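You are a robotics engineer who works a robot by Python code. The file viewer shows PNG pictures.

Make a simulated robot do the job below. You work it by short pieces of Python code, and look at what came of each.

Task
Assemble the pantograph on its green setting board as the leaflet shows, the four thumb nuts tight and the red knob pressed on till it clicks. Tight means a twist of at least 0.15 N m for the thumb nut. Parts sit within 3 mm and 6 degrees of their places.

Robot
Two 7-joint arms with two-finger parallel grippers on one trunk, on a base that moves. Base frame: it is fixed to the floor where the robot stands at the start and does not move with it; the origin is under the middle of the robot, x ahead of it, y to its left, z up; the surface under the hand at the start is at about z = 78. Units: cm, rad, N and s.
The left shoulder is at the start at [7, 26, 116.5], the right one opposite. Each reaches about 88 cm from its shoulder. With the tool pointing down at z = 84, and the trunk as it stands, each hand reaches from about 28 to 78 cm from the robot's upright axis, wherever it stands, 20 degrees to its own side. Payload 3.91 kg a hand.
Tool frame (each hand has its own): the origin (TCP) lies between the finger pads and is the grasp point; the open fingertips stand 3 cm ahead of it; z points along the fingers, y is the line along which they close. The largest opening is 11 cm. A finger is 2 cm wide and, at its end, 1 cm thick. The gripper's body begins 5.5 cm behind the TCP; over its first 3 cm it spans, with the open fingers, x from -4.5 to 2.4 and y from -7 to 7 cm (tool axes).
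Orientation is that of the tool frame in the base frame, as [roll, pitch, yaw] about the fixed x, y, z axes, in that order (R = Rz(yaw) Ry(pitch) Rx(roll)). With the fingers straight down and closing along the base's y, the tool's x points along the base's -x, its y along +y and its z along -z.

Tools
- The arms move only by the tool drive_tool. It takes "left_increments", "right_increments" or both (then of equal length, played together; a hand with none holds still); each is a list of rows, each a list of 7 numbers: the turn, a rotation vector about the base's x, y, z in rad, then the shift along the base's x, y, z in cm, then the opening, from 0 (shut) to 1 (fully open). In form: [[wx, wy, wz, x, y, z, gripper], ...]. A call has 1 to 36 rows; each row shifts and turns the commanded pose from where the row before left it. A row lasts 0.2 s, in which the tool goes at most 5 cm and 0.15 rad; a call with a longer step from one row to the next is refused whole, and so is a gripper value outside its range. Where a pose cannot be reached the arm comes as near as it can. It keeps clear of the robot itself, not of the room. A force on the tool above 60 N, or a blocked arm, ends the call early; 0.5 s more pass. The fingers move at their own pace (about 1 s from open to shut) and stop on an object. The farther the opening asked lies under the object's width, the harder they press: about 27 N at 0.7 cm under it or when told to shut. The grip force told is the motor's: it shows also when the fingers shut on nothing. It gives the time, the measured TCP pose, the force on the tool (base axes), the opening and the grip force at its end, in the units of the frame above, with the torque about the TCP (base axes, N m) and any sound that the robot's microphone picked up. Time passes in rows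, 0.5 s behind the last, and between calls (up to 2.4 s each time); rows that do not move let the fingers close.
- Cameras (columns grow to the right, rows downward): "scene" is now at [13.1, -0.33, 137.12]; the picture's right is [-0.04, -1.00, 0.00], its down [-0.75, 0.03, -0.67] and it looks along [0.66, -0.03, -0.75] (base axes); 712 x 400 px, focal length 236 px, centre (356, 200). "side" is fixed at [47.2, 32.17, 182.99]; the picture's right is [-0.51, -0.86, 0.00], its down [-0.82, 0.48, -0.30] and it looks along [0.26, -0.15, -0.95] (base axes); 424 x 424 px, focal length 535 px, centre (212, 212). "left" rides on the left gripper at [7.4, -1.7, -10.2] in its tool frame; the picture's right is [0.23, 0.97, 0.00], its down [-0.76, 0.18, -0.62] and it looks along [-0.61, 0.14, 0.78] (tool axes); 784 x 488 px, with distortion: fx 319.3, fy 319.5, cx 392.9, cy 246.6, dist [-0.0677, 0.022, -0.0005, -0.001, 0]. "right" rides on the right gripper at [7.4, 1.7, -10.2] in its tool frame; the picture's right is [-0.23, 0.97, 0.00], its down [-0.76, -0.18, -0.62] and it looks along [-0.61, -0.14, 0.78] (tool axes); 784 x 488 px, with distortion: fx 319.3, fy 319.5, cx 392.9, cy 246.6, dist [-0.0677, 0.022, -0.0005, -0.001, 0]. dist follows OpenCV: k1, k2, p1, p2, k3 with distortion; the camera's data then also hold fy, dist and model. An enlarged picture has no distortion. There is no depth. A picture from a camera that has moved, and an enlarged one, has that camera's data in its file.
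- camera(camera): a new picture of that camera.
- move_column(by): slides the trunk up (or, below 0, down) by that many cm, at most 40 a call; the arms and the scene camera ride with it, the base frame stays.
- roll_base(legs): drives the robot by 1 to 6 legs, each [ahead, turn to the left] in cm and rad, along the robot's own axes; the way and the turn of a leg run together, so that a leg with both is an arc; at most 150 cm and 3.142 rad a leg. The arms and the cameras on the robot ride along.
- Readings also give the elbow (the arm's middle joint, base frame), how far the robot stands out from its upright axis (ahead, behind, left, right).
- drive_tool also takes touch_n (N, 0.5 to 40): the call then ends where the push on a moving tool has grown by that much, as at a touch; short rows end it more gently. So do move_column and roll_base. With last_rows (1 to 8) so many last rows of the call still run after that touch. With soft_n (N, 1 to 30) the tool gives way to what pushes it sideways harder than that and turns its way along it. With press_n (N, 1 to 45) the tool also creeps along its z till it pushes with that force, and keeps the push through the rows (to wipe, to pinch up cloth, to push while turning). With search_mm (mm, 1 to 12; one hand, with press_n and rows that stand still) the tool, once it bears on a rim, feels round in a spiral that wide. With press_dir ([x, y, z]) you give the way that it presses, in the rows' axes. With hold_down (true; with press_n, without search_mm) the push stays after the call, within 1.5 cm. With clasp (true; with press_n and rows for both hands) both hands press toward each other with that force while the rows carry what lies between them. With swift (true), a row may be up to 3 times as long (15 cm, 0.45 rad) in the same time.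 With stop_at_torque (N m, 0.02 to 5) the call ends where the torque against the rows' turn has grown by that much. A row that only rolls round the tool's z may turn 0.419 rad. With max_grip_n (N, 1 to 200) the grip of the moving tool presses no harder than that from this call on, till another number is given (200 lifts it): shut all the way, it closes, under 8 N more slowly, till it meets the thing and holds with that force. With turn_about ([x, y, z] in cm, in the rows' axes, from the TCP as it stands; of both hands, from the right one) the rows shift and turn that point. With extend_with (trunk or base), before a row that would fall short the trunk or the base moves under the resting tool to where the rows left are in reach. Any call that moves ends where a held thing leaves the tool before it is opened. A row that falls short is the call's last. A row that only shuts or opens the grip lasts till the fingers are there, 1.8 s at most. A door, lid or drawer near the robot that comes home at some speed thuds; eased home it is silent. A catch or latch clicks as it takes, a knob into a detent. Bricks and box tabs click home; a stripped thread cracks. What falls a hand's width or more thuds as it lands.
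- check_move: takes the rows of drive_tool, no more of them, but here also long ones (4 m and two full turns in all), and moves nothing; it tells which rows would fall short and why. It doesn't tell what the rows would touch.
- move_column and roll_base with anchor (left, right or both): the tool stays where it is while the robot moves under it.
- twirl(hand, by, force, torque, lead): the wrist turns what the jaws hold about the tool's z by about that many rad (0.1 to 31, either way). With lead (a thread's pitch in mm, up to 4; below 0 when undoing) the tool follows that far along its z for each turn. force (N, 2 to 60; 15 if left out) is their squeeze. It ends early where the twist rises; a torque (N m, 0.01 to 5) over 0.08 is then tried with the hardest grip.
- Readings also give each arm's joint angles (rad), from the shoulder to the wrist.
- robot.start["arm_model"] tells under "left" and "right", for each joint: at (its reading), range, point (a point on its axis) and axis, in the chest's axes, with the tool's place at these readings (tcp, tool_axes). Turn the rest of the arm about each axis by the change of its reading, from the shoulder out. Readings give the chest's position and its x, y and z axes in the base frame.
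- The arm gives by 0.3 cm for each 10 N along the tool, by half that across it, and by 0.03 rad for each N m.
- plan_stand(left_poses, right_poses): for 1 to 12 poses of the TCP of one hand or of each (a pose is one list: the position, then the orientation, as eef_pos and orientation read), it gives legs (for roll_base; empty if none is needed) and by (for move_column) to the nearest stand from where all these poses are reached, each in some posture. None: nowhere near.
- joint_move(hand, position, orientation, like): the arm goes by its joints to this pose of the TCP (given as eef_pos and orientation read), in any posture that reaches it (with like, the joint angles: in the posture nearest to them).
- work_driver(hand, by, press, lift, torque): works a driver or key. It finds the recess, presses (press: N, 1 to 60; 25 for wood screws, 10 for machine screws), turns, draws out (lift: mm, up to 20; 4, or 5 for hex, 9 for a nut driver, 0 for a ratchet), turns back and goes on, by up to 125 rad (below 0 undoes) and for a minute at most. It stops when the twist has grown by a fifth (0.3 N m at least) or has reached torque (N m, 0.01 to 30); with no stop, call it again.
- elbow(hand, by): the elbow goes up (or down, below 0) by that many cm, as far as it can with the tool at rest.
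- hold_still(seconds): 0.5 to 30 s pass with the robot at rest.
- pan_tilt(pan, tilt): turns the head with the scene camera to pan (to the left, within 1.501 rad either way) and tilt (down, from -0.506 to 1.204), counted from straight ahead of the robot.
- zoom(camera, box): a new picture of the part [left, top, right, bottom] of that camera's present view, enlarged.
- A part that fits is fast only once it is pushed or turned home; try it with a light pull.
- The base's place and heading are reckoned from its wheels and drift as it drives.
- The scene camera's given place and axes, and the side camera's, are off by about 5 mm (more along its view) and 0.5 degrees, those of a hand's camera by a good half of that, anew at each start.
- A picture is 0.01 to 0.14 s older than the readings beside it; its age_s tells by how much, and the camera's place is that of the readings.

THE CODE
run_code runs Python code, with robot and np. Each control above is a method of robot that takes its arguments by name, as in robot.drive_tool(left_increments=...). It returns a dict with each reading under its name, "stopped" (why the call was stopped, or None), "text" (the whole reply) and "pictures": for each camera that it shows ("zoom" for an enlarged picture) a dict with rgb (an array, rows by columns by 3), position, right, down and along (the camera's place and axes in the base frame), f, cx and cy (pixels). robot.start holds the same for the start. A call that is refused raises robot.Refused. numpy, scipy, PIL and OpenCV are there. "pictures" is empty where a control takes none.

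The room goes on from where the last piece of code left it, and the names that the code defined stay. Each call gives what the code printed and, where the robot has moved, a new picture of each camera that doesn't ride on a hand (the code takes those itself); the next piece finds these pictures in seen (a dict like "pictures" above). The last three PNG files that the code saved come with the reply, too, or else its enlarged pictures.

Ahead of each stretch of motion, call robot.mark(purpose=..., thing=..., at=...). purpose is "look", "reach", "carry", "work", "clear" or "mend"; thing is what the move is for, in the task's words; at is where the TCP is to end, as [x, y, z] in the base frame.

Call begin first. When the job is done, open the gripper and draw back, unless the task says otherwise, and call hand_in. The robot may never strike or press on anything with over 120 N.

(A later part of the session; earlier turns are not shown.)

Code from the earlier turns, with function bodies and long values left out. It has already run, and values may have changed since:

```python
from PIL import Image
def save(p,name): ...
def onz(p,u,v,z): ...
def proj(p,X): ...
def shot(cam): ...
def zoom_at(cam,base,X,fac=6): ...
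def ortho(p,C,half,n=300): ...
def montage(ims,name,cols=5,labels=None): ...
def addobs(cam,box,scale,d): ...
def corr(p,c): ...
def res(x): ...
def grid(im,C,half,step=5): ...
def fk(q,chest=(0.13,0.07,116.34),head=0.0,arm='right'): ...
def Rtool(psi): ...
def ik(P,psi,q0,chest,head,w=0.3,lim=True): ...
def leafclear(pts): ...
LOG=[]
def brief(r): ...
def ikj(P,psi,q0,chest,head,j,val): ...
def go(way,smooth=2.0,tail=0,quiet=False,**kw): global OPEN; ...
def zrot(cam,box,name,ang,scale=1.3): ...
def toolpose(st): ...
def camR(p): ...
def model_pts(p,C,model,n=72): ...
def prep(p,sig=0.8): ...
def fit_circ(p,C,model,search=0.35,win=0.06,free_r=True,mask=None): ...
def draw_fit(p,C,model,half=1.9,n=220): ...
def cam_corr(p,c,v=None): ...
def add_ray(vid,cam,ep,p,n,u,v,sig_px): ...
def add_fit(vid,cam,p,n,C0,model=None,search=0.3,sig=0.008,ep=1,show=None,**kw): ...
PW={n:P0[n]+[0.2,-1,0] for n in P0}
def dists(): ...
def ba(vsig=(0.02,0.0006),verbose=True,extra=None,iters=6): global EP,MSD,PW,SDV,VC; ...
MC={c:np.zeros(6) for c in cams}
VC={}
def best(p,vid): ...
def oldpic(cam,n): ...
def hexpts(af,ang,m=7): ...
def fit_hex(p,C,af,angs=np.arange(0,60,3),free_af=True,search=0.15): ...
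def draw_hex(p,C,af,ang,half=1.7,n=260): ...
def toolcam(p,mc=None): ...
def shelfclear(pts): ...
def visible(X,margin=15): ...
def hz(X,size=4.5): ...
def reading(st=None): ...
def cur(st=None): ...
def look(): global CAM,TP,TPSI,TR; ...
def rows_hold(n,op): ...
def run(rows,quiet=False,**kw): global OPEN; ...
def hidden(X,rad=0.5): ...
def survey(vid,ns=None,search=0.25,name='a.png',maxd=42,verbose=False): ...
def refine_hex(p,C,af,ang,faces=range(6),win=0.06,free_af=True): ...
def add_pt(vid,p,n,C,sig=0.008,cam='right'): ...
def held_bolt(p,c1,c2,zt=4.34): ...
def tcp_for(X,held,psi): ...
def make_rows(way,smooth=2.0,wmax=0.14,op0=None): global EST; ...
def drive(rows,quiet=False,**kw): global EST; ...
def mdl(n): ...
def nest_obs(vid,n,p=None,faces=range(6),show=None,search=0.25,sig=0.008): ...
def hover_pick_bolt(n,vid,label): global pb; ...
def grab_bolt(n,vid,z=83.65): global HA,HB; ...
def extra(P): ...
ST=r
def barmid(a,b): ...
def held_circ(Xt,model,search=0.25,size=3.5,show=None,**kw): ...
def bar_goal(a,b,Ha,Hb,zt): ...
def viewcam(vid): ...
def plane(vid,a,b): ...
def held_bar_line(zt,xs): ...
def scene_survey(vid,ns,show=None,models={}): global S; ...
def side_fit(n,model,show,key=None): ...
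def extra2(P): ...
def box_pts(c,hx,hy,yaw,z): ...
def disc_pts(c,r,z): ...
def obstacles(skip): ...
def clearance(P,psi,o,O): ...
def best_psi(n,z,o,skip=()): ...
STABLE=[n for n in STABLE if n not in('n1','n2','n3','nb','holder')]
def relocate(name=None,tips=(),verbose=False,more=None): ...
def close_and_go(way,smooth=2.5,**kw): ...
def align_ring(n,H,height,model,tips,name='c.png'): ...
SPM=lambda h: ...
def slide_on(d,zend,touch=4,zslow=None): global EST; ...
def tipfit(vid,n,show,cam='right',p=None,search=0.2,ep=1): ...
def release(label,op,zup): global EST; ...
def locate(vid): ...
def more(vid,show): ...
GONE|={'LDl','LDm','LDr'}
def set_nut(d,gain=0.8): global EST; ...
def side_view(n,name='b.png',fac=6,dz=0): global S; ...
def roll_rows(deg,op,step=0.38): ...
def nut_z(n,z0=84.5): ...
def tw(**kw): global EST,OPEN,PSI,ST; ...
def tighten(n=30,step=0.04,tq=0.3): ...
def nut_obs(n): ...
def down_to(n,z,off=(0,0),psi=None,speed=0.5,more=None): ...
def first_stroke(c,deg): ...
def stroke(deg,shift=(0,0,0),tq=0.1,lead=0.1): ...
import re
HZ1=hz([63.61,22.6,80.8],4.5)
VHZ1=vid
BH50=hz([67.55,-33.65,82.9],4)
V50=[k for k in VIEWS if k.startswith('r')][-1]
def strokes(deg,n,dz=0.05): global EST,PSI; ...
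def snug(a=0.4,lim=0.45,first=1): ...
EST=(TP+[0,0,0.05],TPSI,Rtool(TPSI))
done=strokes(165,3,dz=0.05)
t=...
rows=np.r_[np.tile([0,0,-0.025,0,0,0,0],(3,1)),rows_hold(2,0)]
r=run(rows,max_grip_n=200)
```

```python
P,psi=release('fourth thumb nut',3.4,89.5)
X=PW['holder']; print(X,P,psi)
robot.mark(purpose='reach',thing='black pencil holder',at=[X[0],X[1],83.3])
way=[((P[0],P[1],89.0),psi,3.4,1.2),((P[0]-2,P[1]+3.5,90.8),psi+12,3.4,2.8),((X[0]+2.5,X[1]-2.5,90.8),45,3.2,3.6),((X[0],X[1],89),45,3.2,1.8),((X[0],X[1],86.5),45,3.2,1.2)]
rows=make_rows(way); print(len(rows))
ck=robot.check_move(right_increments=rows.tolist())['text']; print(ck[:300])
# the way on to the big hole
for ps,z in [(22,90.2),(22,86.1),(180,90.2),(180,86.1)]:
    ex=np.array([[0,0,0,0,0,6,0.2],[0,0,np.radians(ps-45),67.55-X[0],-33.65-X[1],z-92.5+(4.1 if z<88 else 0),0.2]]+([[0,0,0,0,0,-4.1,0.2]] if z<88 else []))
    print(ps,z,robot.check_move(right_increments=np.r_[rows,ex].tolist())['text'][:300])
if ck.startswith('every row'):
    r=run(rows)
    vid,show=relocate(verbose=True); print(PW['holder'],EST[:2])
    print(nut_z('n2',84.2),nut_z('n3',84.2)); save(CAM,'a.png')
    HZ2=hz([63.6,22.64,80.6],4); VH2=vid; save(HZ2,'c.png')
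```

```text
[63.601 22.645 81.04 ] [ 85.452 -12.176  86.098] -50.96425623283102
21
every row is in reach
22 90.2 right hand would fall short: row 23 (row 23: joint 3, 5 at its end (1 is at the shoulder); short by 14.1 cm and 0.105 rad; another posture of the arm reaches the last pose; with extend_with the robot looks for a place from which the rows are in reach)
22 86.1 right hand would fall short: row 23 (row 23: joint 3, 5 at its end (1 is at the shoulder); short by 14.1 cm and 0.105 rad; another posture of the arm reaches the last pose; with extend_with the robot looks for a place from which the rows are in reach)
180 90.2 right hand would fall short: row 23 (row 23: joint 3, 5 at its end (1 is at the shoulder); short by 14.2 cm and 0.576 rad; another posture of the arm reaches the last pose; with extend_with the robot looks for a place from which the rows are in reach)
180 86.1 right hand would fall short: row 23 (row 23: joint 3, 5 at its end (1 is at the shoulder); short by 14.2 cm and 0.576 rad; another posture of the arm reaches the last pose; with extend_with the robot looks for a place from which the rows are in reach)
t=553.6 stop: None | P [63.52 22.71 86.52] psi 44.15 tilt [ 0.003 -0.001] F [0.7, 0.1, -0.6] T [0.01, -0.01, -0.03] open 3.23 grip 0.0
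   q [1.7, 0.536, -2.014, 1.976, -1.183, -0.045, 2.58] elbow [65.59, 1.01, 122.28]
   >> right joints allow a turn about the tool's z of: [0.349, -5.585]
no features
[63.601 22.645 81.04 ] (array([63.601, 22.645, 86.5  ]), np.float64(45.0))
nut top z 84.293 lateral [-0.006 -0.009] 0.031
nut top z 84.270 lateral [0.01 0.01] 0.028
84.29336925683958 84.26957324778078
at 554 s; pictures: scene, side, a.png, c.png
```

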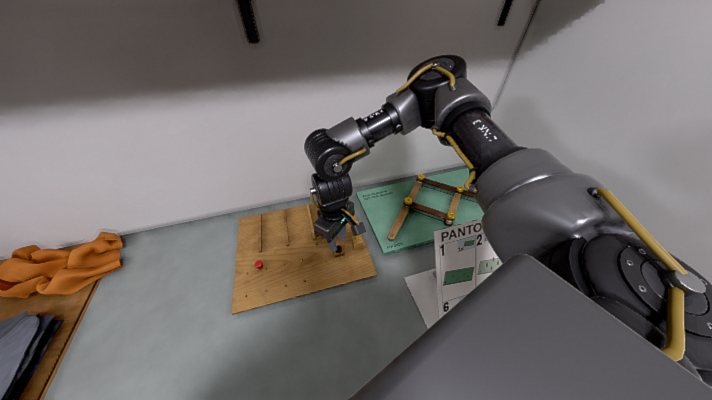

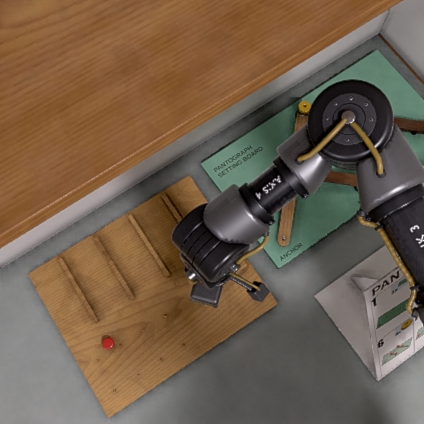

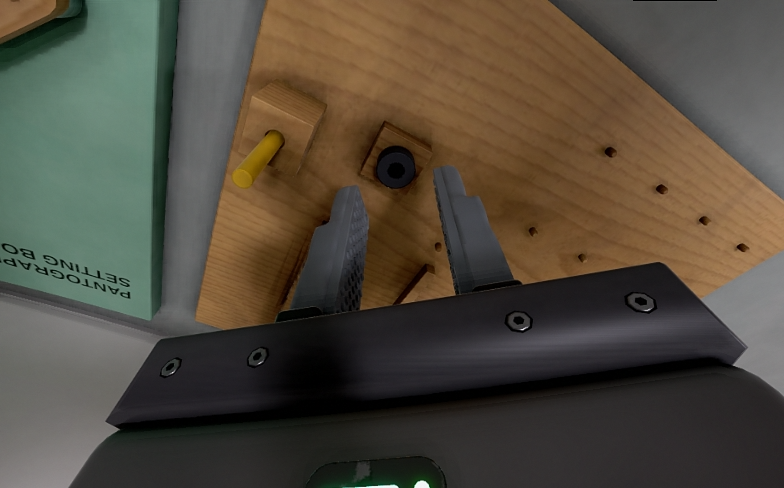

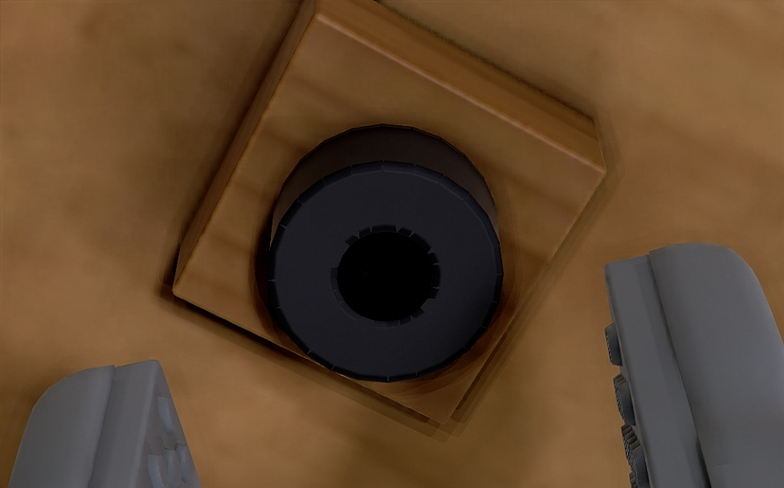

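```python
A=robot.start['arm_model']['right']
print(A if not isinstance(A,dict) else {k:v for k,v in A.items()})
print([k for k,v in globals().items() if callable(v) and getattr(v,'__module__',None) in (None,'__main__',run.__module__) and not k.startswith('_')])
print(ST['text'][ST['text'].find('trunk'):])
```

```text
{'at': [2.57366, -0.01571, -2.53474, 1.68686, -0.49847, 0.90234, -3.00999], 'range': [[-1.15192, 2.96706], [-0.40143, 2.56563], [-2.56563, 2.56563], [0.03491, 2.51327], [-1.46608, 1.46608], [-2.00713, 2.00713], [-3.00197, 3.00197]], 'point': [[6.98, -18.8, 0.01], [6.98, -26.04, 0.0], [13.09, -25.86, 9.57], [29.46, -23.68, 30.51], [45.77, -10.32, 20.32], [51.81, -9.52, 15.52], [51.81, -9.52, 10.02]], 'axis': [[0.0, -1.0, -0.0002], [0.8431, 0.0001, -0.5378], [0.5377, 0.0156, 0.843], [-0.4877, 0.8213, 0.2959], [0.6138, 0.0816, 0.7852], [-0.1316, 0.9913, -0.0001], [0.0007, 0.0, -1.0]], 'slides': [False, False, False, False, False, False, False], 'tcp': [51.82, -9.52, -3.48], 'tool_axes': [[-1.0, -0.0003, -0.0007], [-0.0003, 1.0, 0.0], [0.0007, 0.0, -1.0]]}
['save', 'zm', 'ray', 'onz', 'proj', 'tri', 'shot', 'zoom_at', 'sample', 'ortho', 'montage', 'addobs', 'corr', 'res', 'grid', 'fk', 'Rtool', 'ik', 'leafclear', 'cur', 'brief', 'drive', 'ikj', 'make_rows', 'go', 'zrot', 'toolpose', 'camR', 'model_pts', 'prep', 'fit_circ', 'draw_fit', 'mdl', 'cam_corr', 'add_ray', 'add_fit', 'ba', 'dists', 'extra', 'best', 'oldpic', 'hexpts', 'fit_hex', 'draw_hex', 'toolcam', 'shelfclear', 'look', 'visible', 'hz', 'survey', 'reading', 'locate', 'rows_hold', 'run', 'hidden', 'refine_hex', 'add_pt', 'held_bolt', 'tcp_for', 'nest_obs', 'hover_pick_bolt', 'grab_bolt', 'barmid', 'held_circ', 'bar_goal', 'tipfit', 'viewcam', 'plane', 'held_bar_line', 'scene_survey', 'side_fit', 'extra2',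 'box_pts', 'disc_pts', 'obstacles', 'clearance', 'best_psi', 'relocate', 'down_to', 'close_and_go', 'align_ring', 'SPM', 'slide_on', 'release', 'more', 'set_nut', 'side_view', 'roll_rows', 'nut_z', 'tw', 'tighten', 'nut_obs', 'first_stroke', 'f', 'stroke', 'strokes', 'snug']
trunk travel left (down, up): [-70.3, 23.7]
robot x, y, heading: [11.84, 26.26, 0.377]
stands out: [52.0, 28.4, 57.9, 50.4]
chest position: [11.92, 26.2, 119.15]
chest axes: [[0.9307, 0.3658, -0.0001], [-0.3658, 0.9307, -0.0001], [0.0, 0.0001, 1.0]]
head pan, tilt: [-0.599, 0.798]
at 554 s; pictures: none, as the robot has not moved
```

```python
q0=np.array(ST['right_joint angles']); print(q0)
pts,t,R=fk(q0,(11.92,26.2,119.15),0.3745); print(t,pts[3])
for cz in (119.15,121,124,127):
    for z in (90.2,86.1):
        out=[]
        for j3 in (-1.4,-1.7,-2.0,-2.2,-2.4):
            q,e=ikj(np.array([67.55,-33.65,z]),22,np.array([1.7,1.5,j3,1.1,-1.3,0.1,1.2]),(11.92,26.2,cz),0.3745,2,j3)
            pts,_,_=fk(q,(11.92,26.2,cz),0.3745)
            out.append('j3 %.2f j5 %.2f j7 %.2f e %.2f el(%d,%d,%d) lc %.1f'%(q[2],q[4],q[6],e,*pts[3],leafclear(pts)))
        print(cz,z); print('   '+'\n   '.join(out))
P,psi,_=EST
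for ps in (22,):
    way=[((P[0],P[1],89.5),psi,0,2.0),((P[0]+4,P[1]-5,91.3),psi,0,2.5),((69,-28,90.6),ps,0,3.6),((67.55,-33.65,90.2),ps,0,1.5),((67.55,-33.65,86.1),ps,0,1.5)]
    rows=make_rows(way,2.5); print(len(rows),robot.check_move(right_increments=rows.tolist())['text'][:600])
```

```text
[ 1.7    0.536 -2.014  1.976 -1.183 -0.045  2.58 ]
[63.547 22.607 86.521] [ 65.633   1.154 122.213]
119.15 90.2
   j3 -1.33 j5 -1.47 j7 1.17 e 0.24 el(44,-29,118) lc 13.9
   j3 -1.60 j5 -1.47 j7 1.17 e 0.32 el(44,-29,118) lc 13.8
   j3 -1.94 j5 -1.47 j7 1.16 e 0.40 el(44,-29,118) lc 13.8
   j3 -2.28 j5 -1.47 j7 1.16 e 0.39 el(44,-29,118) lc 13.9
   j3 -2.51 j5 -1.47 j7 1.16 e 0.33 el(44,-29,119) lc 14.0
119.15 86.1
   j3 -1.40 j5 -1.33 j7 1.19 e 0.00 el(45,-29,118) lc 12.1
   j3 -1.70 j5 -1.32 j7 1.19 e 0.00 el(45,-29,118) lc 12.2
   j3 -2.00 j5 -1.31 j7 1.20 e 0.00 el(45,-29,118) lc 12.3
   j3 -2.20 j5 -1.31 j7 1.20 e 0.00 el(45,-29,118) lc 12.3
   j3 -2.40 j5 -1.30 j7 1.21 e 0.00 el(45,-29,118) lc 12.4
121 90.2
   j3 -1.40 j5 -1.41 j7 1.18 e 0.00 el(44,-29,120) lc 15.0
   j3 -1.70 j5 -1.41 j7 1.18 e 0.00 el(44,-29,120) lc 15.0
   j3 -2.00 j5 -1.41 j7 1.18 e 0.00 el(44,-29,120) lc 15.0
   j3 -2.20 j5 -1.41 j7 1.18 e 0.00 el(44,-29,120) lc 15.0
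   j3 -2.40 j5 -1.41 j7 1.18 e 0.00 el(44,-29,120) lc 15.0
121 86.1
   j3 -1.40 j5 -1.26 j7 1.20 e 0.00 el(45,-29,119) lc 13.0
   j3 -1.70 j5 -1.25 j7 1.21 e 0.00 el(45,-29,119) lc 13.1
   j3 -2.00 j5 -1.23 j7 1.22 e 0.00 el(45,-29,119) lc 13.3
   j3 -2.20 j5 -1.22 j7 1.23 e 0.00 el(45,-29,120) lc 13.4
   j3 -2.40 j5 -1.21 j7 1.24 e 0.00 el(45,-29,120) lc 13.5
124 90.2
   j3 -1.40 j5 -1.30 j7 1.19 e 0.00 el(45,-29,122) lc 16.4
   j3 -1.70 j5 -1.29 j7 1.20 e 0.00 el(45,-29,122) lc 16.5
   j3 -2.00 j5 -1.28 j7 1.21 e 0.00 el(45,-29,123) lc 16.6
   j3 -2.20 j5 -1.27 j7 1.21 e 0.00 el(45,-29,123) lc 16.7
   j3 -2.40 j5 -1.26 j7 1.22 e 0.00 el(45,-29,123) lc 16.8
124 86.1
   j3 -1.40 j5 -1.16 j7 1.21 e 0.00 el(46,-28,121) lc 14.2
   j3 -1.70 j5 -1.14 j7 1.23 e 0.00 el(46,-28,121) lc 14.4
   j3 -2.00 j5 -1.11 j7 1.26 e 0.00 el(46,-28,122) lc 14.7
   j3 -2.20 j5 -1.08 j7 1.27 e 0.00 el(46,-28,122) lc 14.8
   j3 -2.40 j5 -1.05 j7 1.29 e 0.00 el(46,-28,123) lc 15.0
127 90.2
   j3 -1.40 j5 -1.20 j7 1.21 e 0.00 el(45,-28,124) lc 16.9
   j3 -1.70 j5 -1.18 j7 1.23 e 0.00 el(45,-28,125) lc 16.9
   j3 -2.00 j5 -1.15 j7 1.24 e 0.00 el(46,-28,125) lc 16.9
   j3 -2.20 j5 -1.13 j7 1.25 e 0.00 el(46,-28,125) lc 16.9
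   j3 -2.40 j5 -1.11 j7 1.27 e 0.00 el(46,-28,126) lc 16.9
127 86.1
   j3 -1.40 j5 -1.08 j7 1.22 e 0.00 el(46,-28,123) lc 15.1
   j3 -1.70 j5 -1.03 j7 1.26 e 0.00 el(47,-28,123) lc 15.4
   j3 -2.00 j5 -0.98 j7 1.29 e 0.00 el(47,-27,124) lc 15.7
   j3 -2.20 j5 -0.95 j7 1.32 e 0.00 el(47,-27,124) lc 15.9
   j3 -2.40 j5 -0.90 j7 1.36 e 0.00 el(48,-27,125) lc 16.2
26 right hand would fall short: row 20 (row 20: joint 3, 5 at its end (1 is at the shoulder); short by 0.7 cm and 0.0 rad; another posture of the arm reaches the last pose; with extend_with the robot looks for a place from which the rows are in reach)
at 554 s; pictures: scene, side
```

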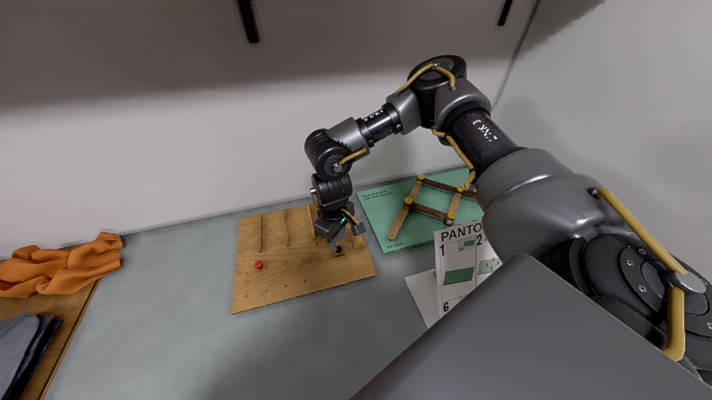

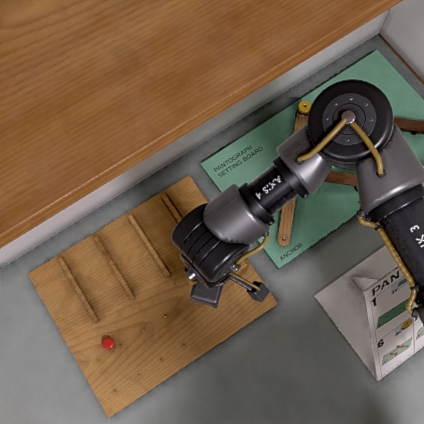

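```python
print(STABLE,GONE,mdl('holder'))
def holder_obs(vid,show):
    C,rr,e=add_fit(vid,'right',hz(PW['holder'],3.2),'holder',PW['holder'],model=[(1.02,-0.05,'far')],search=0.25,show=show,sig=0.015); print('holder',(C-PW['holder'])[:2],rr,round(e,4))
    if not hidden(PW['pencil'],0.45):
        C,rr,e=add_fit(vid,'right',hz(PW['pencil'],2.2),'pencil',PW['pencil'],search=0.25,show=show,sig=0.02); print('pencil',(C-PW['pencil'])[:2],rr,round(e,4))
vid,show=relocate(more=holder_obs); print(PW['holder'],PW['pencil'])
montage([s[0] for s in show],'c.png',3)
# heights: flange bottom and block top, from the two zooms
def tri2(items):
    Am=np.zeros((3,3)); b=np.zeros(3)
    for p,u,v in items:
        dv=p['along']+(u-p['cx'])/p['f']*p['right']+(v-p['cy'])/p['f']*p['down']; dv/=np.linalg.norm(dv); M=np.eye(3)-np.outer(dv,dv); Am+=M; b+=M@p['position']
    return np.linalg.solve(Am,b)
q2=cam_corr(HZ2,MC['right'],VC[vid]); q1=cam_corr(HZ1,MC['right'],VC[VHZ1])
im=Image.fromarray(q2['rgb']).copy(); from PIL import ImageDraw; D=ImageDraw.Draw(im)
for dz,col in [(-0.05,'red'),(-0.8,'lime'),(-1.0,'cyan'),(-1.2,'yellow')]:
    for a in np.arange(0,360,6):
        u,v=proj(q2,PW['holder']+[1.02*np.cos(np.radians(a)),1.02*np.sin(np.radians(a)),dz]); D.ellipse([u-1,v-1,u+1,v+1],fill=col)
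im.save('a.png')
```

```text
['LDl', 'LDm', 'LDr', 'LLl', 'LLm', 'LLr', 'SDl', 'SDr', 'SLl', 'SLr', 'nutA', 'nutB', 'nutC', 'nutD', 'sp1', 'sp2', 'sp3', 'sp4'] {'LLl', 'sp1', 'SLr', 'nutB', 'b2', 'SDl', 'nutD', 'sp4', 'LDl', 'LLm', 'LDr', 'SLl', 'b1', 'nutA', 'LLr', 'nutC', 'sp3', 'LDm', 'sp2', 'SDr', 'bb', 'b3'} [(0.44, 0, 'all'), (1.0, 0, 'far')]
holder [0.148 0.049] [1.006] 0.0105
pencil [ 0.066 -0.099] [0.371] 0.0031
right mount [-0.2917, 0.0252, 0.3404, -0.0017, 0.0014, -0.0025] +- [0.0149, 0.0799, 0.0986, 0.0005, 0.0005, 0.0005] epoch [ 0.639 -0.918  0.098  0.     0.001 -0.01 ]
r55 2 rms 1.39 vc [ 0.037 -0.081  0.044] [ 1.953  0.339 -1.122]
located [63.464 22.705 86.473] psi 44.16 tilt [ 0.002 -0.003] | plan-loc [ 0.14 -0.06  0.03] 0.84 read-loc [0.06 0.   0.05] -0.01 cam-loc [ 0.07 -0.01  0.1 ] -0.06
[63.605 22.644 81.042] [64.513 16.813 86.414]
at 554 s; pictures: c.png, a.png
```

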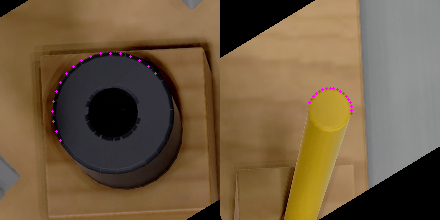

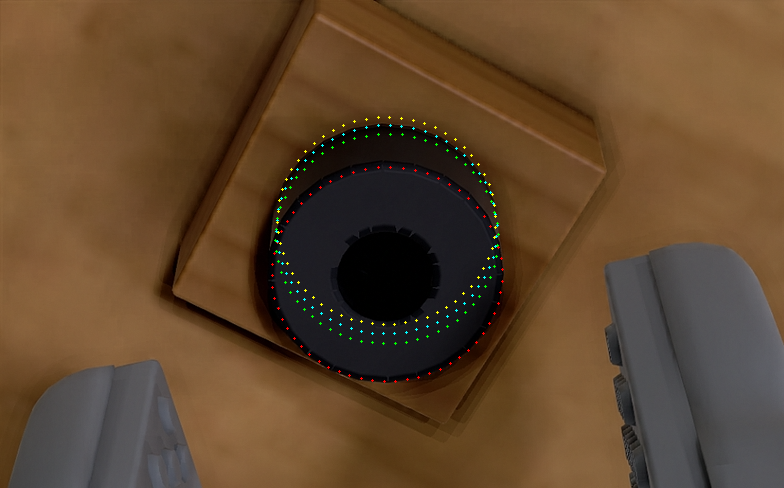

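```python
PW['holder']=np.array([63.605,22.644,81.042])
H=down_to('holder',83.33,more=holder_obs); save(CAM,'a.png'); HZ3=hz(PW['holder'],4); save(HZ3,'c.png')
PZ3=hz([64.55,16.85,84.3],6)
print(PW['holder'],PW['pencil'])
```

```text
t=555.6 stop: None | P [63.56 22.63 83.35] psi 44.27 tilt [ 0.003 -0.001] F [-0.5, -1.3, 0.2] T [0.02, 0.03, -0.01] open 3.23 grip 0.1
   q [1.63, 0.527, -2.03, 1.925, -1.152, -0.098, 2.538] elbow [65.81, 1.26, 119.98]
   >> right joints allow a turn about the tool's z of: [0.524, -5.585]
holder [ 0.028 -0.135] [1.051] 0.0037
pencil [ 0.043 -0.161] [0.359] 0.0034
right mount [-0.2862, 0.024, 0.3386, -0.0017, 0.0014, -0.0025] +- [0.0147, 0.0798, 0.0985, 0.0005, 0.0005, 0.0005] epoch [ 0.638 -0.926  0.097  0.     0.001 -0.01 ]
r56 2 rms 0.19 vc [0.108 0.028 0.047] [-0.17   0.84  -0.019]
located [63.634 22.646 83.343] psi 44.30 tilt [ 0.004 -0.   ] | plan-loc [-0.03 -0.   -0.01] -0.13 read-loc [-0.07 -0.02  0.01] -0.03 cam-loc [ 0.02 -0.13  0.02] -0.03
in tool [0.035 0.023 2.3  ]
[63.602 22.638 81.043] [64.504 16.797 86.427]
at 556 s; pictures: scene, side, a.png, c.png
```

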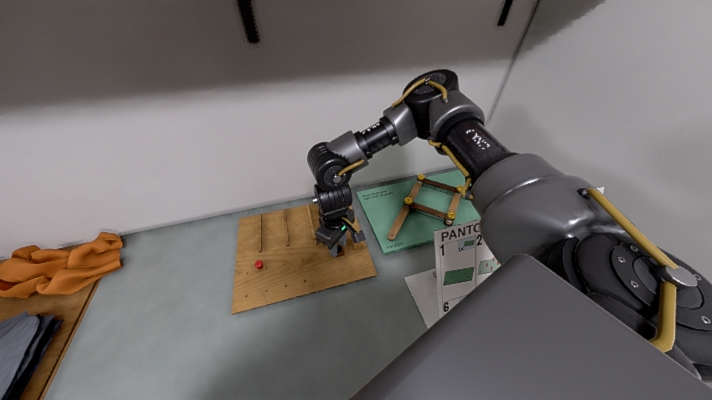

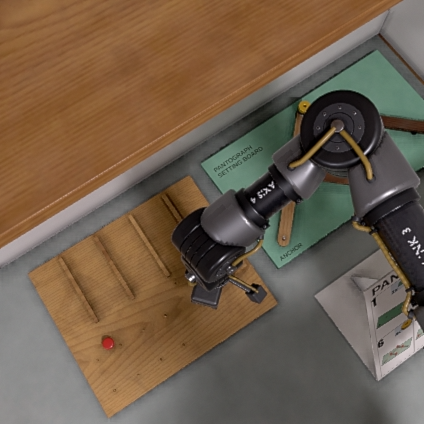

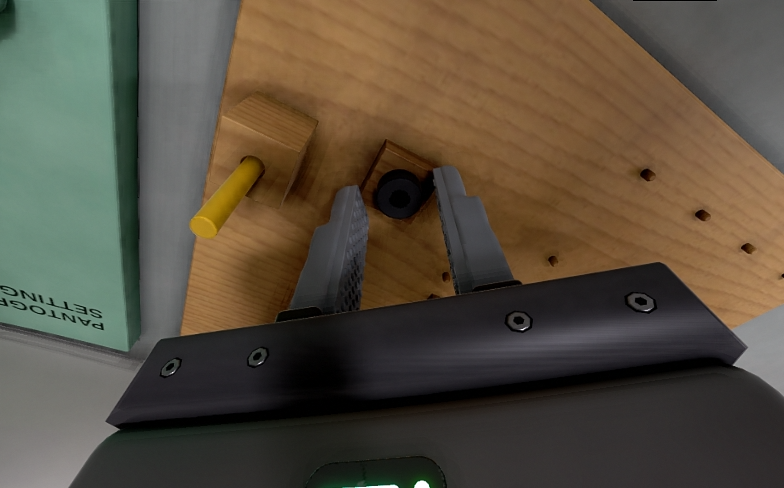

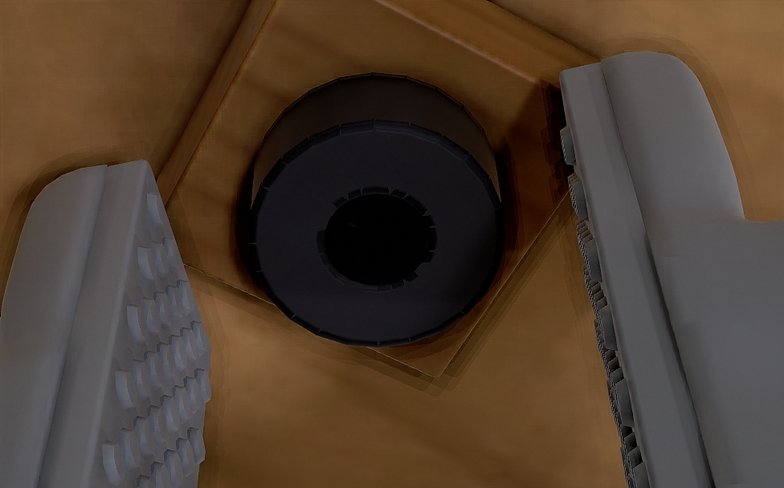

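```python
P,psi,_=EST; H[1]=0; GONE.add('holder')
robot.mark(purpose='carry',thing='black pencil holder',at=[67.55,-33.65,86.2])
r=close_and_go([((P[0],P[1],85.2),psi,0,0.5)],max_grip_n=200)
assert r['stopped'] is None and 1.7<r['right_opening']<2.3
r=robot.move_column(by=7); ST=r; LOG.append(r['text']); brief(r); EST=reading(); EST=(EST[0],EST[1],Rtool(EST[1])); print(r['chest position'])
look(); print(TP,TPSI)
S=shot('scene'); zb=zoom_at('scene',cam_corr(S,MC['scene']),TP+[0,0,-3.2],6); Image.fromarray(zb['rgb']).crop((206,100,506,300)).resize((1200,800),Image.LANCZOS).save('b.png')
save(hz(TP+[0,0,-3],4),'c.png')
```

```text
t=557.8 stop: None | P [63.55 22.66 85.32] psi 44.21 tilt [-0.005 -0.   ] F [-0.1, -0.4, 0.0] T [0.0, -0.03, 0.02] open 1.98 grip 26.4
   q [1.665, 0.538, -2.009, 1.95, -1.176, -0.061, 2.553] elbow [65.84, 1.13, 120.8]
   >> right joints allow a turn about the tool's z of: [0.349, -5.585]
t=559.3 stop: None | P [63.62 22.55 92.13] psi 44.27 tilt [-0.007 -0.002] F [-0.1, -0.4, 0.5] T [0.01, 0.08, 0.0] open 1.98 grip 26.8
   q [1.667, 0.536, -2.018, 1.95, -1.169, -0.061, 2.553] elbow [65.8, 1.31, 128.31]
[11.91, 26.31, 126.22]
[63.693 22.735 92.26 ] 44.153886902590536
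at 559 s; pictures: scene, side, b.png, c.png
```

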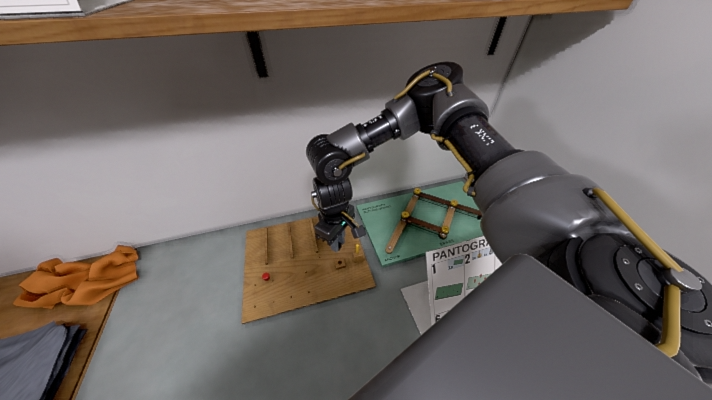

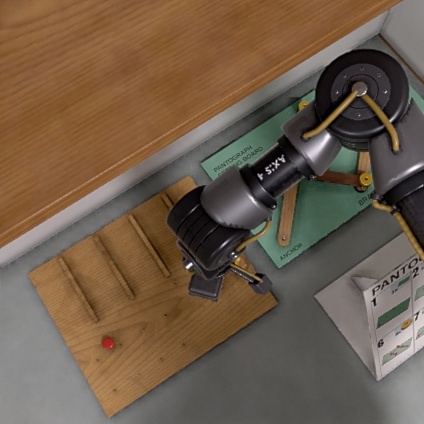

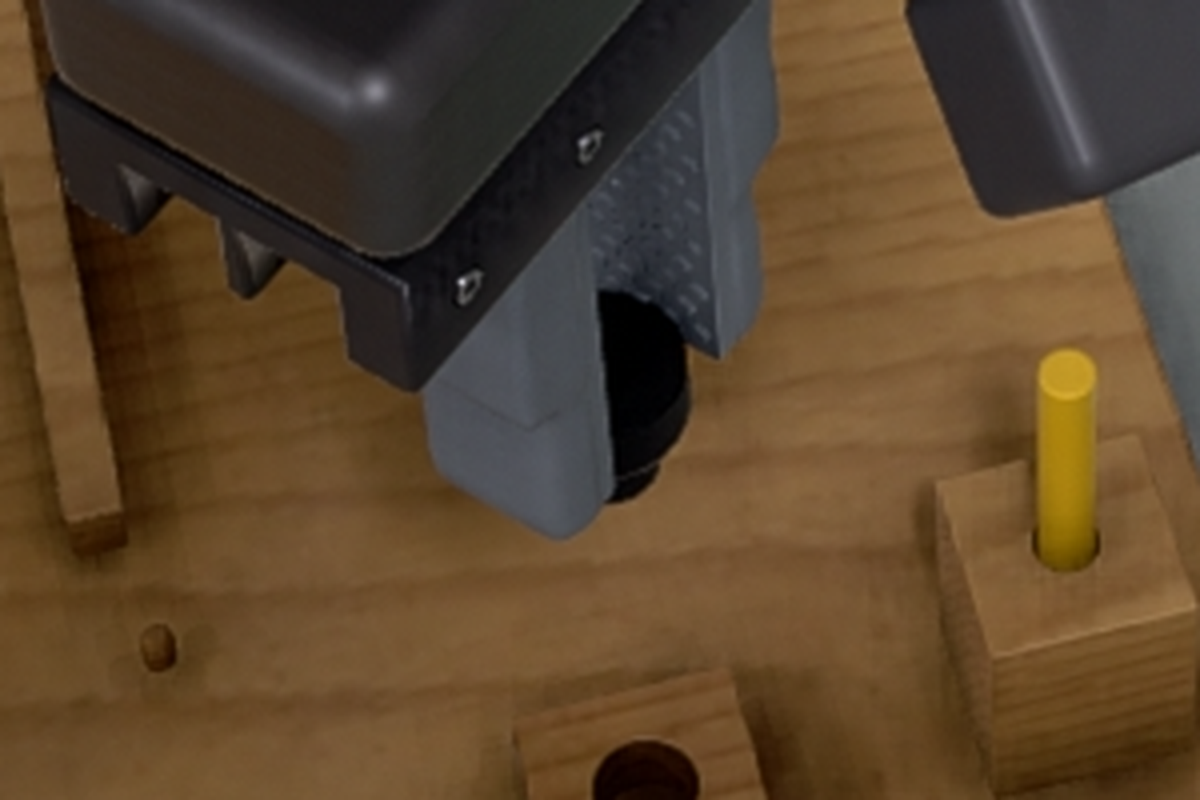

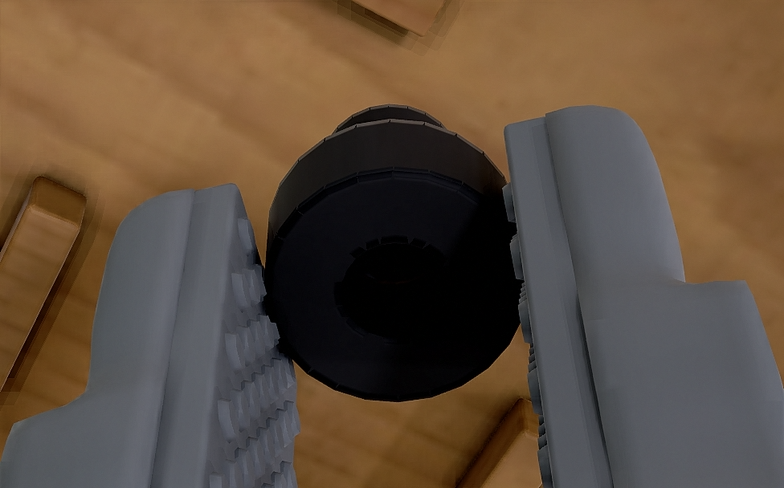

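```python
sh=[]
Cf,rr,e=held_circ(H+[0,0,0.06],[(1.05,0,'far')],show=sh,search=0.15,win=0.04,free_r=False); print('flange top edge',Cf,rr,e)
Cb,rr,e=held_circ(Cf+[0,0,0.85],[(1.05,0,'near')],show=sh,search=0.15,win=0.04,free_r=False); print('flange bottom',Cb,rr,e)
montage(sh,'c.png',3)
EST=(TP.copy(),TPSI,Rtool(TPSI)); P,psi,_=EST; ps=22
PW['big']=np.array([67.55,-33.65,82.9])
G=tcp_for(PW['big']+[0,0,5.0],[Cf[0],Cf[1],H[2]],ps); print(G)
way=[((P[0]+1.5,P[1]-7,92.2),psi-2,0,2.5),((G[0],G[1]+5,90.6),ps,0,3.6),(G,ps,0,1.5)]
rows=make_rows(way,2.5); print(len(rows))
ck=robot.check_move(right_increments=rows.tolist())['text']; print(ck[:300])
q=np.array(ST['right_joint angles'])
for s in np.linspace(0,1,7):
    q,e=ik(P+(G-P)*s,psi+(ps-psi)*s,q,(11.91,26.3,126.2),0.3745); pts,_,_=fk(q,(11.91,26.3,126.2),0.3745); print(q.round(2),round(e,2),pts[3].round(0),round(leafclear(pts),1),round(shelfclear(pts),1))
```

```text
flange top edge [-0.057 -0.006  2.36 ] [1.05] 0.004355917193374103
flange bottom [-0.049  0.001  3.21 ] [1.05] 0.009263195324673741
[ 67.494 -33.666  90.2  ]
22
every row is in reach
[ 1.67  0.53 -2.02  1.95 -1.17 -0.06  2.56] 0.0 [ 66.   1. 128.] 22.8 11.6
[ 1.69  0.79 -2.06  2.05 -1.17 -0.11  2.46] 0.0 [ 64.  -8. 128.] 18.0 12.6
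[ 1.71  1.04 -2.1   2.06 -1.17 -0.13  2.28] 0.0 [ 59. -17. 128.] 16.9 15.6
[ 1.73  1.28 -2.12  1.98 -1.19 -0.11  2.03] 0.0 [ 54. -23. 127.] 16.9 19.5
[ 1.75  1.45 -2.11  1.8  -1.21 -0.06  1.77] 0.0 [ 48. -27. 126.] 16.9 21.1
[ 1.76  1.54 -2.11  1.54 -1.22  0.02  1.5 ] 0.0 [ 45. -29. 125.] 16.9 21.9
[ 1.72  1.53 -2.15  1.17 -1.18  0.17  1.24] 0.0 [ 46. -29. 125.] 16.9 22.2
at 559 s; pictures: scene, side, c.png
```

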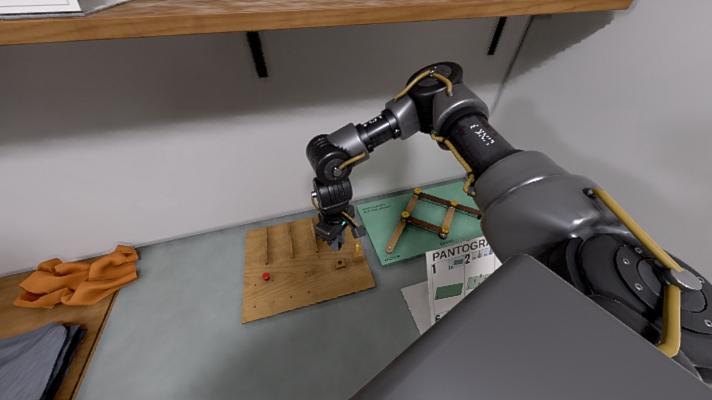

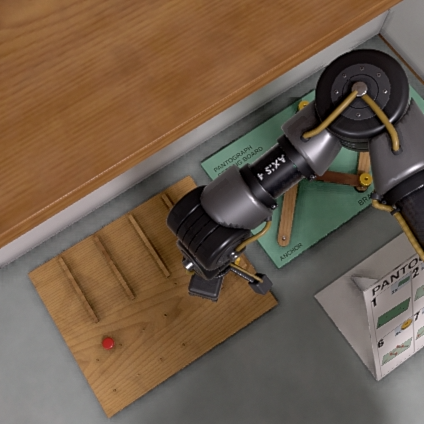

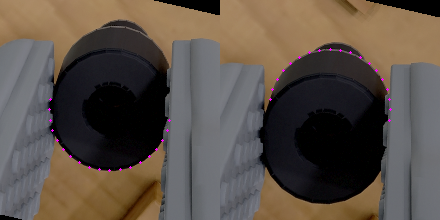

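```python
sd=shot('side'); z=robot.zoom(camera='side',box=[340,0,424,84])['pictures']['zoom']; save(z,'a.png')
for u,v in [(378,35),(406,64),(381,33),(409,62)]: print(onz(sd,u,v,78.0))
print(BH50['position'],BH50['f'])
```

```text
[ 93.725 -39.343  78.   ]
[ 84.263 -40.292  78.   ]
[ 93.816 -40.258  78.   ]
[ 84.34 -41.19  78.  ]
[ 83.7  -23.67 101.02] 1809.4
at 559 s; pictures: a.png
```

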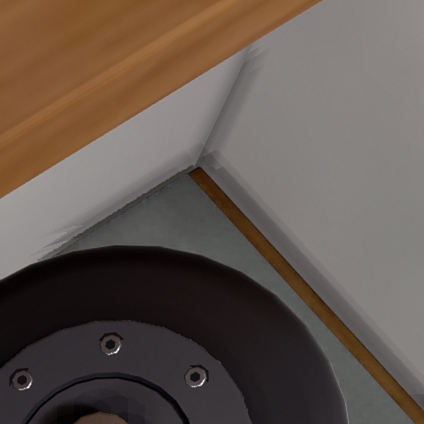

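```python
r=run(rows); look(); print(TP,TPSI); save(CAM,'a.png')
BH=hz(PW['big'],4); save(BH,'c.png')
Xt=TR.T@(PW['big']-TP); sh=[]
Ch,rr,e=held_circ(Xt,[(0.675,0,'all')],show=sh,search=0.3,win=0.05,size=3); print('hole',Xt,Ch,rr,e,TP+TR@Ch)
Cf,rr,e=held_circ(H+[0,0,0.06],[(1.05,0,'far')],show=sh,search=0.15,win=0.04,free_r=False); print('flange top edge',Cf,rr,e)
montage(sh,'b.png',3)
```

```text
t=563.9 stop: None | P [ 67.5  -33.98  90.33] psi 22.15 tilt [-0.003 -0.001] F [0.7, 0.4, -0.8] T [0.0, 0.0, -0.01] open 1.98 grip 26.6
   q [1.679, 1.529, -2.105, 1.166, -1.178, 0.166, 1.229] elbow [45.94, -29.12, 125.0]
   >> right joints allow a turn about the tool's z of: [1.745, -4.189]
[ 67.522 -33.718  90.247] 21.923521604228224
hole [-0.048  0.067  7.347] [-0.145 -0.02   7.347] [0.674] 0.004050262082076968 [ 67.672 -33.694  82.9  ]
flange top edge [-0.056 -0.004  2.36 ] [1.05] 0.0038938100031727183
at 564 s; pictures: scene, side, a.png, c.png, b.png
```

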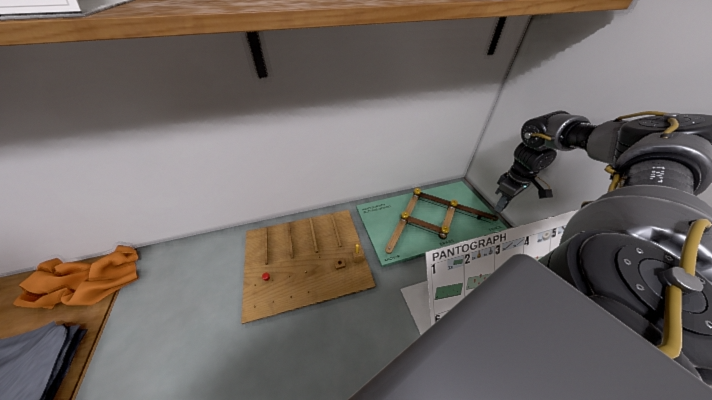

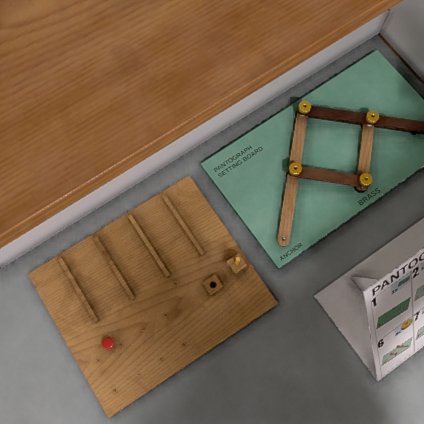

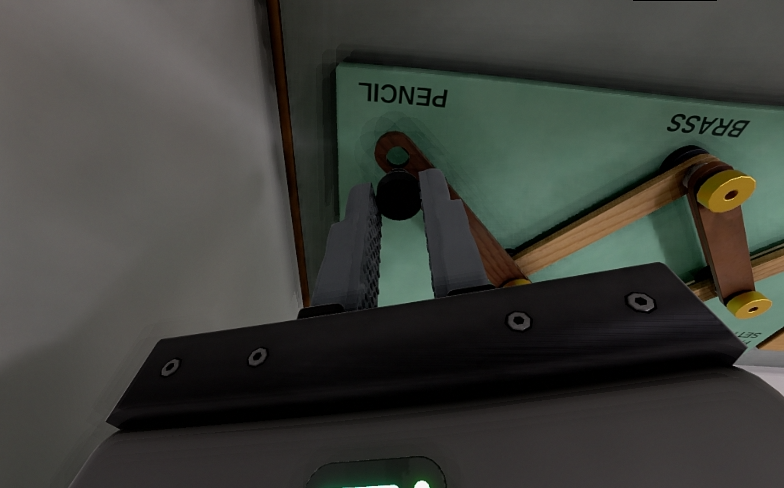

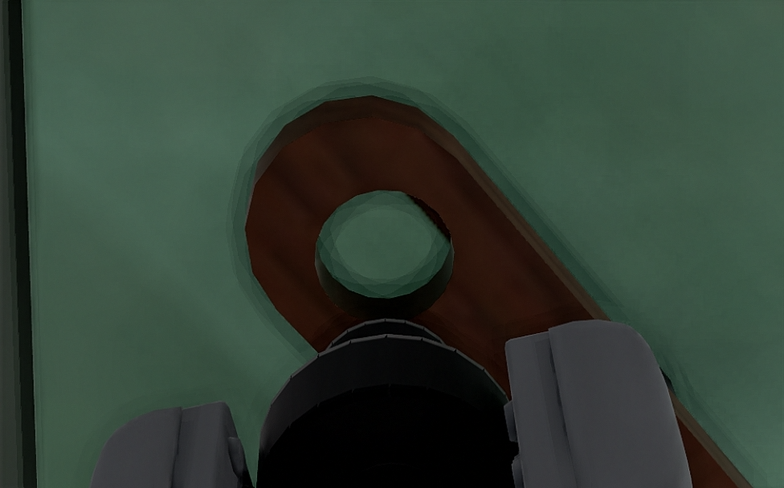

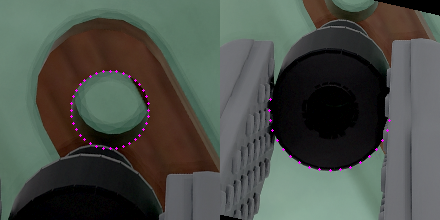

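```python
show=[]
C,rr,e=add_fit(V50,'right',BH50,'big',PW['big'],model=[(0.675,0,'all')],search=0.3,show=show,sig=0.015,win=0.05); print(C,rr,e)
PW['k_nb']=np.r_[PW['t_nb'][:2],84.22]
def big_obs(vid,show):
    C,rr,e=add_fit(vid,'right',hz(PW['big'],3),'big',PW['big'],model=[(0.675,0,'all')],search=0.3,show=show,sig=0.01,win=0.05); print(C,rr,e)
vid,sh=relocate(more=big_obs); print(PW['big'])
p=hz(PW['k_nb'],3); q=cam_corr(p,MC['right'],VC[vid]); C,rr,e=fit_circ(q,PW['k_nb'],[(0.34,0,'all')],search=0.3); print('nut hole',C-PW['k_nb'],rr,e)
montage([s[0] for s in show+sh]+[draw_fit(q,C,[(rr[0],0,'all')])],'c.png',3)
S=shot('scene'); zb=zoom_at('scene',cam_corr(S,MC['scene']),PW['big']+[0,0,1.5],6); Image.fromarray(zb['rgb']).crop((206,100,506,300)).resize((1200,800),Image.LANCZOS).save('b.png')
P,psi,R=EST; print('hole - holder axis',PW['big']-(P+R@(Cf+[0,0,2.0])))
```

```text
[ 67.506 -33.706  82.9  ] [0.671] 0.002593454606976289
[ 67.672 -33.694  82.9  ] [0.674] 0.0032169059900712524
right mount [-0.2852, 0.0221, 0.3377, -0.0017, 0.0015, -0.0025] +- [0.0147, 0.0797, 0.0984, 0.0005, 0.0005, 0.0005] epoch [ 0.638 -0.93   0.097  0.     0.001 -0.01 ]
r57 1 rms 0.07 vc [ 0.035 -0.011 -0.004] [0.14  0.395 0.108]
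located [ 67.503 -33.681  90.241] psi 21.93 tilt [ 0.001 -0.001] | plan-loc [-0.01  0.02 -0.04] 0.07 read-loc [-0.   -0.3   0.09] 0.22 cam-loc [ 0.02 -0.04  0.01] -0.01
[ 67.635 -33.654  82.925]
nut hole [ 0.108 -0.044  0.   ] [0.334] 0.0014160521611670356
hole - holder axis [ 0.074  0.015 -2.956]
at 564 s; pictures: c.png, b.png
```

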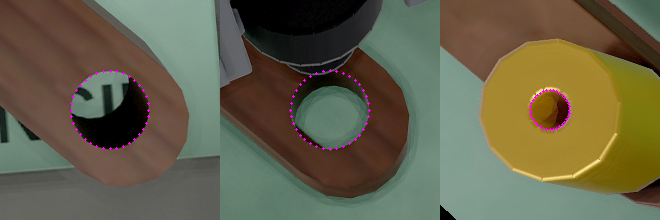

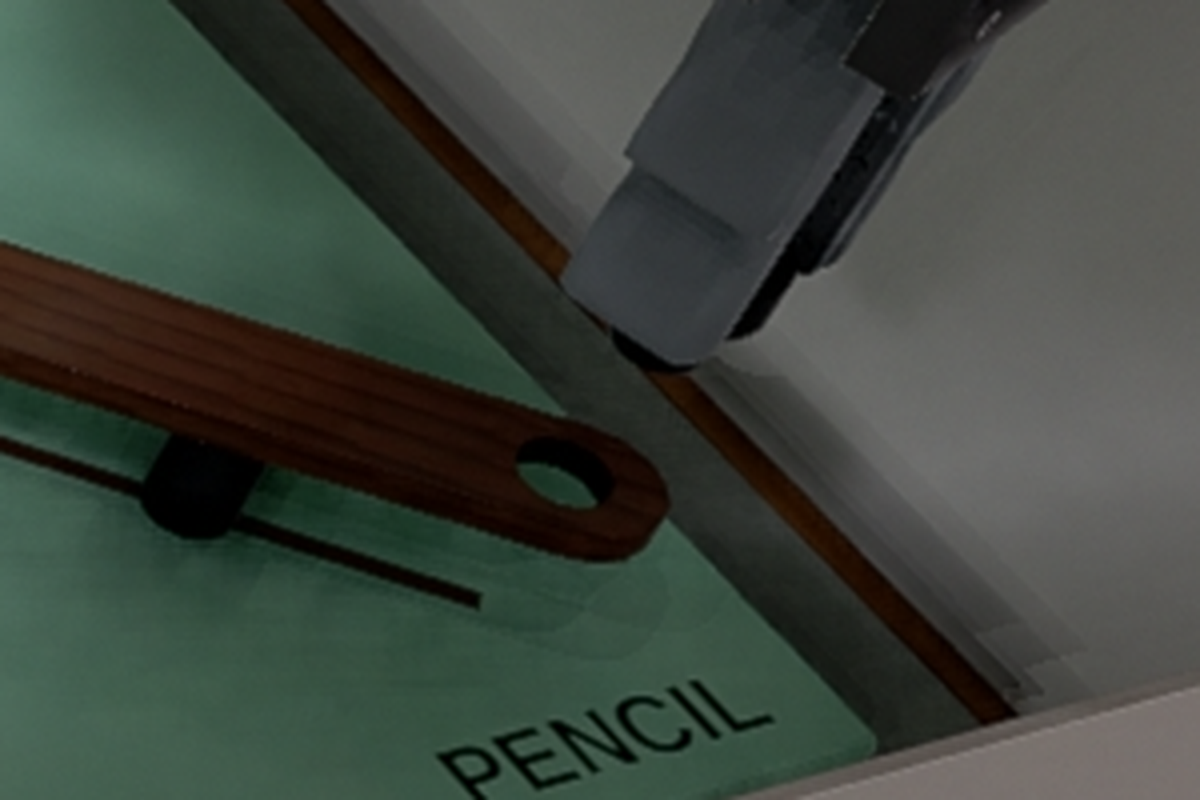

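```python
P,psi,R=EST; EST=(P,psi,Rtool(psi)); dd=PW['big']-(P+R@(Cf+[0,0,2.0]))
r=go([((P[0]+0.8*dd[0],P[1]+0.8*dd[1],88.1),psi,None,0.5)],smooth=1.2); look(); print(TP,TPSI)
Xt=TR.T@(PW['big']-TP); sh=[]
Ch,rr,e=held_circ(Xt,[(0.674,0,'near')],show=sh,search=0.2,win=0.04,size=3,free_r=False); print('hole',Xt,Ch,rr,e,TP+TR@Ch)
montage(sh,'b.png',3); save(hz(PW['big'],3),'c.png')
print('hole - axis (world)',TR@(Ch-Cf))
```

```text
t=565.6 stop: None | P [ 67.56 -33.88  88.01] psi 22.15 tilt [-0.002 -0.003] F [-0.6, -0.2, -0.8] T [-0.02, -0.04, 0.0] open 1.98 grip 27.2
   q [1.602, 1.501, -2.138, 1.15, -1.075, 0.209, 1.264] elbow [46.68, -28.2, 124.8]
   >> right joints allow a turn about the tool's z of: [1.745, -4.189]
[ 67.392 -33.803  88.127] 22.000926615973952
hole [-0.28   0.06   5.202] [-0.13   0.021  5.202] [0.674] 0.002196293613548013 [ 67.511 -33.746  82.925]
hole - axis (world) [ 0.063  0.045 -2.842]
at 566 s; pictures: scene, side, b.png, c.png
```

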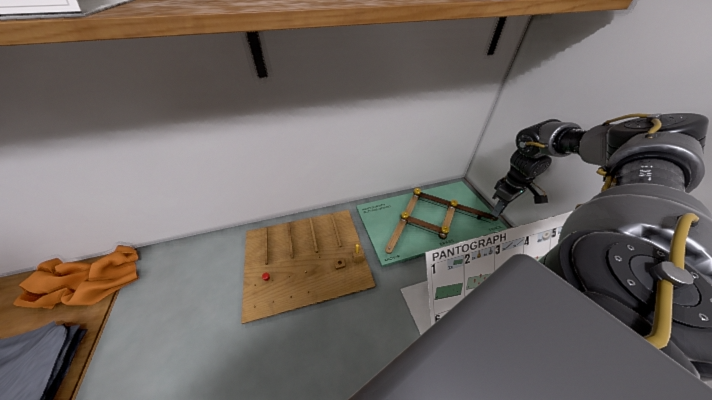

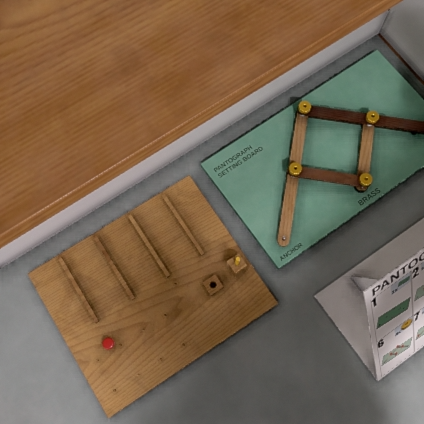

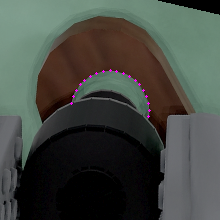

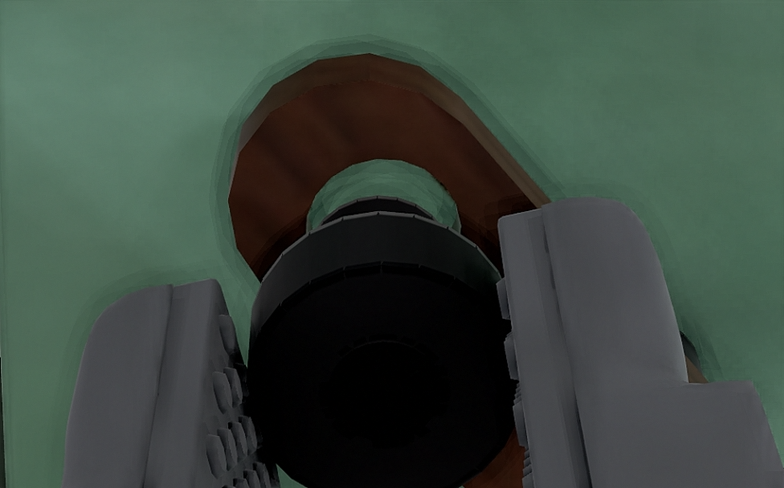

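```python
EST=(TP.copy(),TPSI,Rtool(TPSI)); P,psi,_=EST; dd=TR@(Ch-Cf)
G=P[:2]+0.85*dd[:2]
r=go([((G[0],G[1],87.6),psi,None,0.2),((G[0],G[1],86.0),psi,None,0.16)],smooth=1.2,touch_n=4); look(); print(TP,TPSI)
save(hz(PW['big'],3.5),'c.png')
S=shot('scene'); zb=zoom_at('scene',cam_corr(S,MC['scene']),PW['big']+[0,0,0.5],6); Image.fromarray(zb['rgb']).crop((206,100,506,300)).resize((1200,800),Image.LANCZOS).save('b.png')
```

```text
t=569.3 stop: stopped in row 14 (right hand): the force on the tool changed by as much as was asked; the commanded pose now lies on the row's line, as far along as the tool got | P [ 67.68 -33.75  86.13] psi 22.15 tilt [-0.002 -0.003] F [-0.2, 0.6, 0.6] T [0.01, 0.03, 0.01] open 1.98 grip 27.5
   q [1.527, 1.468, -2.159, 1.129, -0.986, 0.25, 1.299] elbow [47.32, -27.82, 124.46]
   >> right joints allow a turn about the tool's z of: [1.745, -4.363]
   >> stopped in row 14 (right hand): the force on the tool changed by as much as was asked; the commanded pose now lies on the row's line, as far along as the tool got
[ 67.652 -33.682  86.108] 22.04402985255518
at 569 s; pictures: scene, side, c.png, b.png
```

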